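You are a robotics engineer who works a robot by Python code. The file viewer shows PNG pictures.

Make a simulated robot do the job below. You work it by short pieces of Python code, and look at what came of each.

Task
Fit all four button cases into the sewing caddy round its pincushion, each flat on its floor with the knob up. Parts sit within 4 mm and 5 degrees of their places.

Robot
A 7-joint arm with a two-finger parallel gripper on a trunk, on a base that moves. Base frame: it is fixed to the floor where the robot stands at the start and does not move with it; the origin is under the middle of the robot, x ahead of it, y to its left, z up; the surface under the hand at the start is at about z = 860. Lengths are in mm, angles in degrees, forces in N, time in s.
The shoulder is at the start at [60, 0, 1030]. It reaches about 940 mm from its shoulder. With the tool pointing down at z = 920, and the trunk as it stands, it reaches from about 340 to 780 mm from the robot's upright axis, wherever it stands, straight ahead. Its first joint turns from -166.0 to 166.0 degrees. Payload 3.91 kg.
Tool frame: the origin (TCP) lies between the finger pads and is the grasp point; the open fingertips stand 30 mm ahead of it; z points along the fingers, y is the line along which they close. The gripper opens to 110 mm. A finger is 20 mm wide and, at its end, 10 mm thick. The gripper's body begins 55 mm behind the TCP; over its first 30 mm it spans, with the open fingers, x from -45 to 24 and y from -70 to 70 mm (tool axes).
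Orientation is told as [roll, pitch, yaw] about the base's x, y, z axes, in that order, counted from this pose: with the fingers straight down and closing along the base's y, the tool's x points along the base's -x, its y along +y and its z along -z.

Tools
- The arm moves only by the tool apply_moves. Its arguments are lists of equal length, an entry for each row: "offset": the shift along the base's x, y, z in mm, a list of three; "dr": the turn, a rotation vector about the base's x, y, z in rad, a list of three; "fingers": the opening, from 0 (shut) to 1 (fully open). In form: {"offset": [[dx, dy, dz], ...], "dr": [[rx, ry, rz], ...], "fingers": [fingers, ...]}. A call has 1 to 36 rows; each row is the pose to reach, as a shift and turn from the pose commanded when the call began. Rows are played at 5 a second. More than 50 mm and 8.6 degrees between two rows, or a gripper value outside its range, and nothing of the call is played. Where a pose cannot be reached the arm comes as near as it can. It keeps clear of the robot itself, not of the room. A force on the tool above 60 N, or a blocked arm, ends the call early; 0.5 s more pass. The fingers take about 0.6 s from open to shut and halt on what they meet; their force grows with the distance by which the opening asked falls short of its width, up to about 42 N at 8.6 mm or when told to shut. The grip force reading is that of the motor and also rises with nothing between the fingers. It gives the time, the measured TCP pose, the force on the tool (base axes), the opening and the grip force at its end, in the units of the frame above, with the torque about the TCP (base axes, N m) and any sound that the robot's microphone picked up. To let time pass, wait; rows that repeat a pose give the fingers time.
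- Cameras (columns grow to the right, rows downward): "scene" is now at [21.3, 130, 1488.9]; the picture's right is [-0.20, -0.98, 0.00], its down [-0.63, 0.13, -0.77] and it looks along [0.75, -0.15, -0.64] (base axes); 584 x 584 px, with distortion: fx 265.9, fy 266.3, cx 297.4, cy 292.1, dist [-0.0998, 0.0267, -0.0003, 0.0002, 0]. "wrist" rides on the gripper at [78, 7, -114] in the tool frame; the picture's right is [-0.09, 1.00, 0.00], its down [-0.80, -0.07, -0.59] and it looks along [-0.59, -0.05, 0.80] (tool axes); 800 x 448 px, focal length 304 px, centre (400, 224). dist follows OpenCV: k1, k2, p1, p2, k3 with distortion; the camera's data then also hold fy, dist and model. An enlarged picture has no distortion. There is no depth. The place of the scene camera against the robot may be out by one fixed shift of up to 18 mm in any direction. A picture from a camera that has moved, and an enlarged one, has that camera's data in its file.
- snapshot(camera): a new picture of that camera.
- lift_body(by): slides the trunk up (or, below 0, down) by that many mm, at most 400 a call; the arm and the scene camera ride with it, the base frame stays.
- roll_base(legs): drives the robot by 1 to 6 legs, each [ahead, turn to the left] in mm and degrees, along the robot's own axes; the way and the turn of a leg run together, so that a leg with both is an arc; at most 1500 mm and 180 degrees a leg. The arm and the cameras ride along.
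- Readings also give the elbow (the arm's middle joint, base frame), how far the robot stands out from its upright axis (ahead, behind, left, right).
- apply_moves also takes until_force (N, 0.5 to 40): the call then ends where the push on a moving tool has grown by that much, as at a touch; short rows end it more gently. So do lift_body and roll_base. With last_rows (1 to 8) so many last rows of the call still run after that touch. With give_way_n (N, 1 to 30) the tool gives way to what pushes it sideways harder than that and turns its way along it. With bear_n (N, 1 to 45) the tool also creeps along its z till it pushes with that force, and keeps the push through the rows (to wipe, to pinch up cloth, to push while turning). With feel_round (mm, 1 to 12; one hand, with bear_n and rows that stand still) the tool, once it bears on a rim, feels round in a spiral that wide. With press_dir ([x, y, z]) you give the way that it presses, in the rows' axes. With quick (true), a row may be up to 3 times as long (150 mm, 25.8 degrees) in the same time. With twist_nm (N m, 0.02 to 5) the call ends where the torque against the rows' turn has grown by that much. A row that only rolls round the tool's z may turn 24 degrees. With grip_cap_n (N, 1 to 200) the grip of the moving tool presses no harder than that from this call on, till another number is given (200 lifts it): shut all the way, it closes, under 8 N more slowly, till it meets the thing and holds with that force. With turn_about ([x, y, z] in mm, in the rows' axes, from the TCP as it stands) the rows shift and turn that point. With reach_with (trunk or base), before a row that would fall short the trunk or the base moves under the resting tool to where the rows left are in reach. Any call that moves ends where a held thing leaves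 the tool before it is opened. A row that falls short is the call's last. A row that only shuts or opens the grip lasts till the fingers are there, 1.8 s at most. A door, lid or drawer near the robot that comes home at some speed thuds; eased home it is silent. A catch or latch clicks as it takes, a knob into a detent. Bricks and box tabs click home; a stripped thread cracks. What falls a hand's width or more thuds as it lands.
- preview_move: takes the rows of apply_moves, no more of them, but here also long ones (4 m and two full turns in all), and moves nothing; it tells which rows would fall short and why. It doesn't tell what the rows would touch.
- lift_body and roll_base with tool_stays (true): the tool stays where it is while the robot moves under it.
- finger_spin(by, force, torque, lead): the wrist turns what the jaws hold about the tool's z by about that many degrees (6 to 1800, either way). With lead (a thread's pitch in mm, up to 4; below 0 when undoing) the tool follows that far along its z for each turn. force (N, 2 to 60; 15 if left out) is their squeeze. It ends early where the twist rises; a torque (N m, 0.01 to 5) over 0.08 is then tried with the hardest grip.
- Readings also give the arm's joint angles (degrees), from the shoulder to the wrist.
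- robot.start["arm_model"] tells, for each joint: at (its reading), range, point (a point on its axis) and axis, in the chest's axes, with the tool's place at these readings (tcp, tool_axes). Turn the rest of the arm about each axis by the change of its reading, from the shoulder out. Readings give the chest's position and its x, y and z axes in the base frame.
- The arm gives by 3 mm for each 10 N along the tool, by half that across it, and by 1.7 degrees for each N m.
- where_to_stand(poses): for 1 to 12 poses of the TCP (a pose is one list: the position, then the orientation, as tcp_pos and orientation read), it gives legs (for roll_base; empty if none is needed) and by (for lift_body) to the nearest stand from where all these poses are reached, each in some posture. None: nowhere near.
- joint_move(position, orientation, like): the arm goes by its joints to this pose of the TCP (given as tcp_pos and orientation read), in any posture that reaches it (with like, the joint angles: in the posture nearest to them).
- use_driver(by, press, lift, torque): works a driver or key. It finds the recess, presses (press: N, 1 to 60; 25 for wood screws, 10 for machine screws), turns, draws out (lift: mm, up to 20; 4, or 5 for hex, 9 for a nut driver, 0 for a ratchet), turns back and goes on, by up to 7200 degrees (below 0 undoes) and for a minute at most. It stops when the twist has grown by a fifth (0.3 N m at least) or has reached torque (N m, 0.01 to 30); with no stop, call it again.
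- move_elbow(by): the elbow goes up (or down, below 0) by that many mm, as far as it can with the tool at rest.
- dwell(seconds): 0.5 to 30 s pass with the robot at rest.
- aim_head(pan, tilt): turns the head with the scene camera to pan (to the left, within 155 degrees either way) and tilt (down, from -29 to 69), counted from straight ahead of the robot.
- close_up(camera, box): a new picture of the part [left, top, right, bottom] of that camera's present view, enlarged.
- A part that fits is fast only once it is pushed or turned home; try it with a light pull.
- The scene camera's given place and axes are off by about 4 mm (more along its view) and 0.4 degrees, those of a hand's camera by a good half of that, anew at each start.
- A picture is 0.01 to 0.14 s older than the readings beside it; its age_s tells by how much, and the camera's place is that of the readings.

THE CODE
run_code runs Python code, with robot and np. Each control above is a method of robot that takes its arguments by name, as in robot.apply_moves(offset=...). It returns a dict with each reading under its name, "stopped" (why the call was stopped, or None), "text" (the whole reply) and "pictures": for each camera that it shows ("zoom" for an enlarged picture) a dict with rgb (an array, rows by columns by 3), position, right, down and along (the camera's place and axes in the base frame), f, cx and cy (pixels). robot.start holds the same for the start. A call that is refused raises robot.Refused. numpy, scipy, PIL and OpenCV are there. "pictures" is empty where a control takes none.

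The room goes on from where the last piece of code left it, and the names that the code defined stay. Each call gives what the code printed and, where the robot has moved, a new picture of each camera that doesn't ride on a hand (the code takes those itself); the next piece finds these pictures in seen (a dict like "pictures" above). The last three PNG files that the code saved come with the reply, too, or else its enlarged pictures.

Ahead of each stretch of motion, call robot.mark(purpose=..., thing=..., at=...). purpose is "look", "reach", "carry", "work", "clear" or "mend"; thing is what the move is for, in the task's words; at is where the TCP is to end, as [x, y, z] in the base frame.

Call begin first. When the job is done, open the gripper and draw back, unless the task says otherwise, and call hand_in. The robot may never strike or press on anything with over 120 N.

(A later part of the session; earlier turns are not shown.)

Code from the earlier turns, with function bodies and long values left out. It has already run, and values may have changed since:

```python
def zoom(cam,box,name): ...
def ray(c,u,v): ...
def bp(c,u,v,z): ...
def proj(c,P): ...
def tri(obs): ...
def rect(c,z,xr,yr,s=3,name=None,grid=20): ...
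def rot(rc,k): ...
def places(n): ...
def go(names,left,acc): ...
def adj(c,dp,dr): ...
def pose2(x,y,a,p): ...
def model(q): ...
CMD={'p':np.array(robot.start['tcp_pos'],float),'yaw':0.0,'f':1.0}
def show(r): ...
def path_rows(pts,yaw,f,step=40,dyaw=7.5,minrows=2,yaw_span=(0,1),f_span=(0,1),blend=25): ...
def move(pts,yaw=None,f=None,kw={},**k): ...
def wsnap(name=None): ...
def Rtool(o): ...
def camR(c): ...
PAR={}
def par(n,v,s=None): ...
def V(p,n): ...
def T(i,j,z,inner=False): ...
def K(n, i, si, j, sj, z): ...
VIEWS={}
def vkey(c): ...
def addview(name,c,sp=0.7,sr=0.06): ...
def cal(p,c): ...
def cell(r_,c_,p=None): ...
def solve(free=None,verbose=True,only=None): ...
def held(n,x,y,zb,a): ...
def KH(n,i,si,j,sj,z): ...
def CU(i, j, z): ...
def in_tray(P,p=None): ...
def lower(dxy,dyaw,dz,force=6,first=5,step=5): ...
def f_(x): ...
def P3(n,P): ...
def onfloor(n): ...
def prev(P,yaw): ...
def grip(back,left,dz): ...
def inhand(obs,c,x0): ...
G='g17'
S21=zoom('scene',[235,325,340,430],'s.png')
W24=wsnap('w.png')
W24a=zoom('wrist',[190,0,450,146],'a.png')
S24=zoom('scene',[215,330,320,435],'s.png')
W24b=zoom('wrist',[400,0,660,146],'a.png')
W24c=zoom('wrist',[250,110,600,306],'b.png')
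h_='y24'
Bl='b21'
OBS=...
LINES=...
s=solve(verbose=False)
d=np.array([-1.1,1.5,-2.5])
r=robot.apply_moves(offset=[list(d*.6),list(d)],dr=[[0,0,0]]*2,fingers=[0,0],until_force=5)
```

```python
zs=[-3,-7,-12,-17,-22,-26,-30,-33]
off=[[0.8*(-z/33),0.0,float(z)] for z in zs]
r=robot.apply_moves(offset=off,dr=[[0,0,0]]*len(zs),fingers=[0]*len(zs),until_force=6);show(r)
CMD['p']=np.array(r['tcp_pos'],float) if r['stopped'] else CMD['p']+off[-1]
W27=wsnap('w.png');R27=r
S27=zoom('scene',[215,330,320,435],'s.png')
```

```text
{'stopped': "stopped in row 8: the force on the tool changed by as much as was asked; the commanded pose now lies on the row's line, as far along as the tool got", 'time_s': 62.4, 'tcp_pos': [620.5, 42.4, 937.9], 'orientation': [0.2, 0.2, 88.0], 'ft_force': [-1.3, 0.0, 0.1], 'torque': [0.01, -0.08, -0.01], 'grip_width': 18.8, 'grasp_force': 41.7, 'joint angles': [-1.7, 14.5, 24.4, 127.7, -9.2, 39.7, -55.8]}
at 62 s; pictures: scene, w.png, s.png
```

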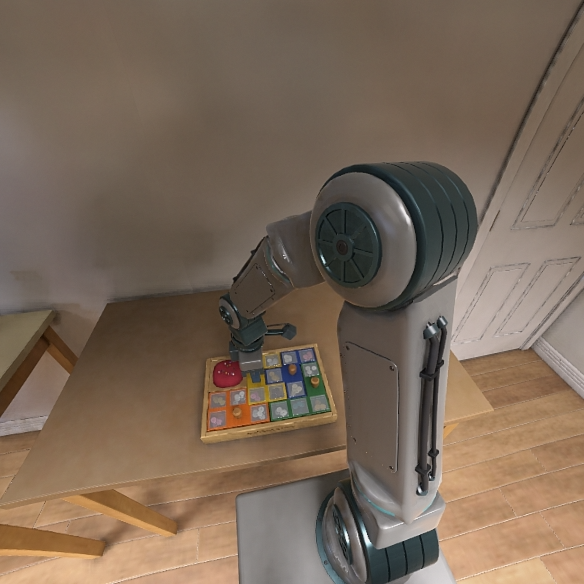

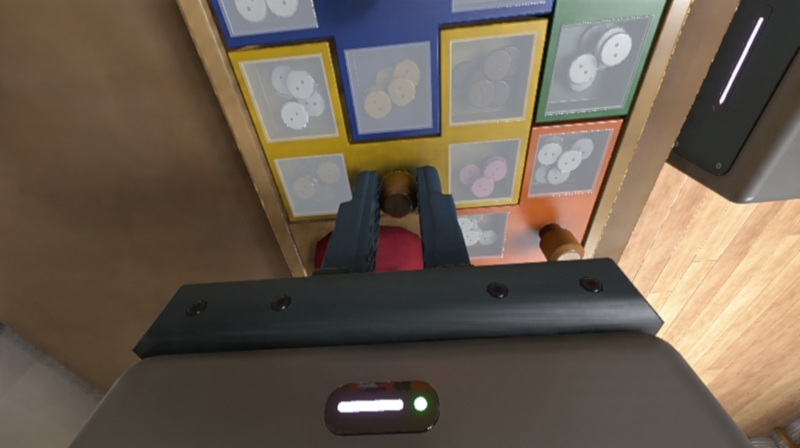

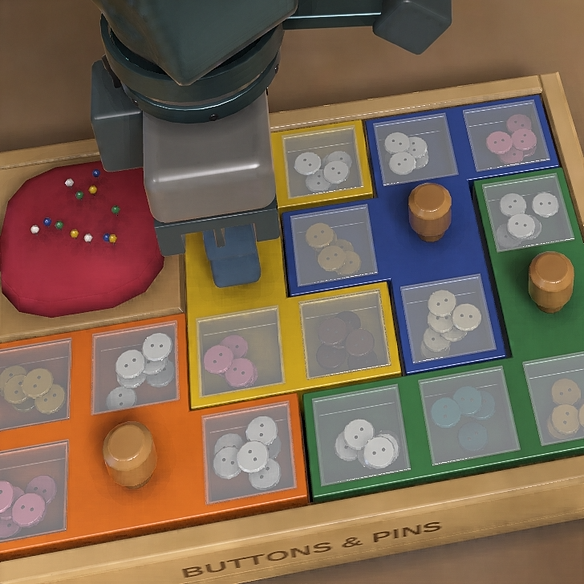

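```python
robot.mark(purpose='clear',thing='yellow button case',at=[600,-90,1110])
r=robot.apply_moves(offset=[[0,0,0]],dr=[[0,0,0]],fingers=[0.38]);CMD['f']=0.38;show(r)
p0=CMD['p']
r=move([(p0[0],p0[1],1030),(600,-90,1110)],f=1.0,f_span=(0.3,1),blend=40)
W28=wsnap('w.png');R28=r
S28=zoom('scene',[195,320,345,470],'s.png')
S28b=zoom('scene',[240,338,340,438],'t.png')
```

```text
{'stopped': None, 'time_s': 62.8, 'tcp_pos': [620.6, 42.5, 937.7], 'orientation': [0.2, 0.1, 87.9], 'ft_force': [0.3, 0.3, -1.1], 'torque': [0.01, 0.0, 0.03], 'grip_width': 41.9, 'grasp_force': 0.1, 'joint angles': [-1.7, 14.5, 24.3, 127.7, -9.2, 39.6, -55.7]}
{'stopped': None, 'time_s': 64.9, 'tcp_pos': [599.2, -88.3, 1110.4], 'orientation': [0.3, 0.1, 88.0], 'ft_force': [0.1, 0.6, 0.2], 'torque': [-0.01, -0.02, 0.01], 'grip_width': 109.9, 'grasp_force': 0.1, 'joint angles': [11.5, -8.2, 13.0, 119.9, 2.0, 68.4, -87.6]}
at 65 s; pictures: scene, w.png, s.png, t.png
```

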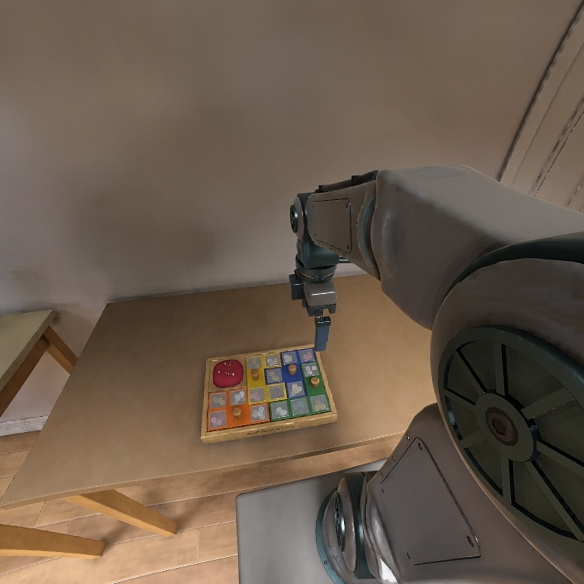

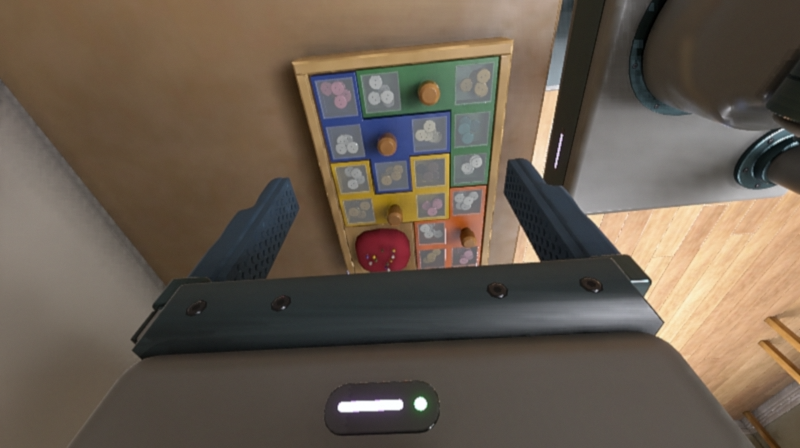

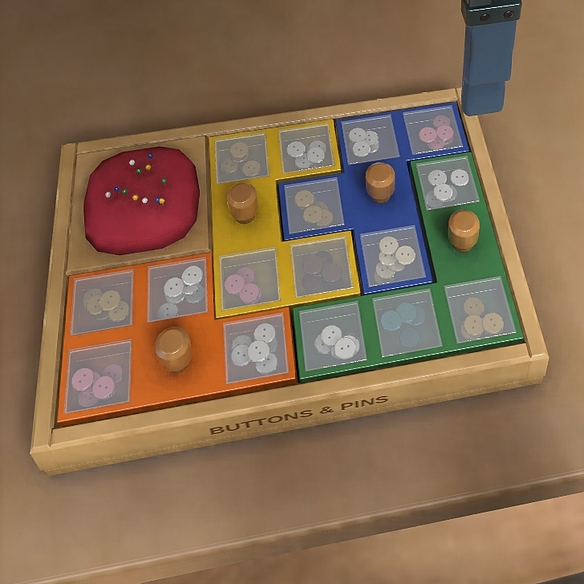

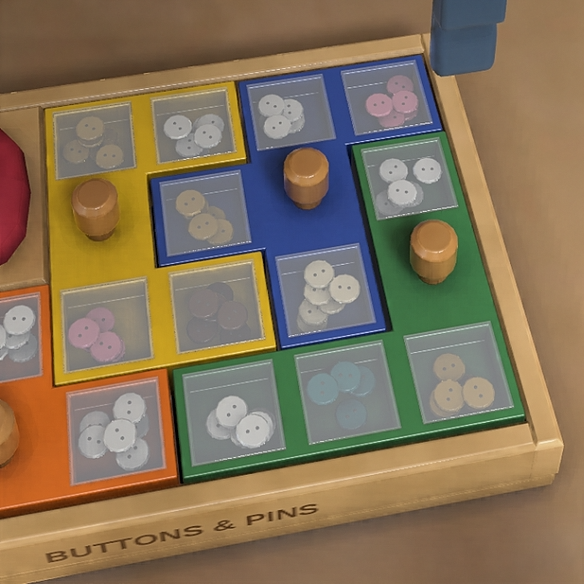

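```python
W28a=zoom('wrist',[280,30,540,280],'a.png')
for n,uv,rc in [('orange',(171.5,339.5),(3,1)),('yellow',(241,193),(1,2)),('blue',(380,172),(1,4)),('green',(464,220),(2,5))]:
    P=bp(cal(PAR,S28),*uv,PAR['zt']+PAR['fl']+PAR['h']+PAR['kh'])
    print(n,np.round(P[:2]-cell(*rc),1),np.round(proj(cal(PAR,W28a),P),1))
```

```text
orange [ 0.9 -0.9] [506.2 382. ]
yellow [-0.5  0.4] [373.6 340.4]
blue [-0.7  0. ] [358.4 209.5]
green [ 0.4 -1.3] [434.3 115.2]
at 65 s; pictures: a.png
```

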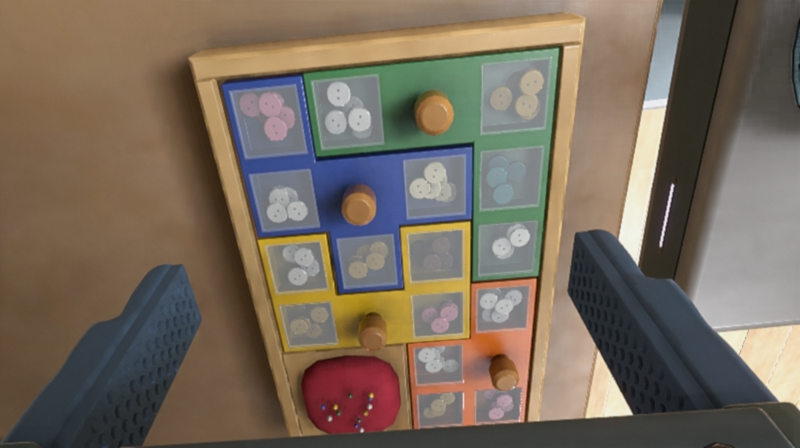

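Request:
hand_in()

```text
Handed in.
```

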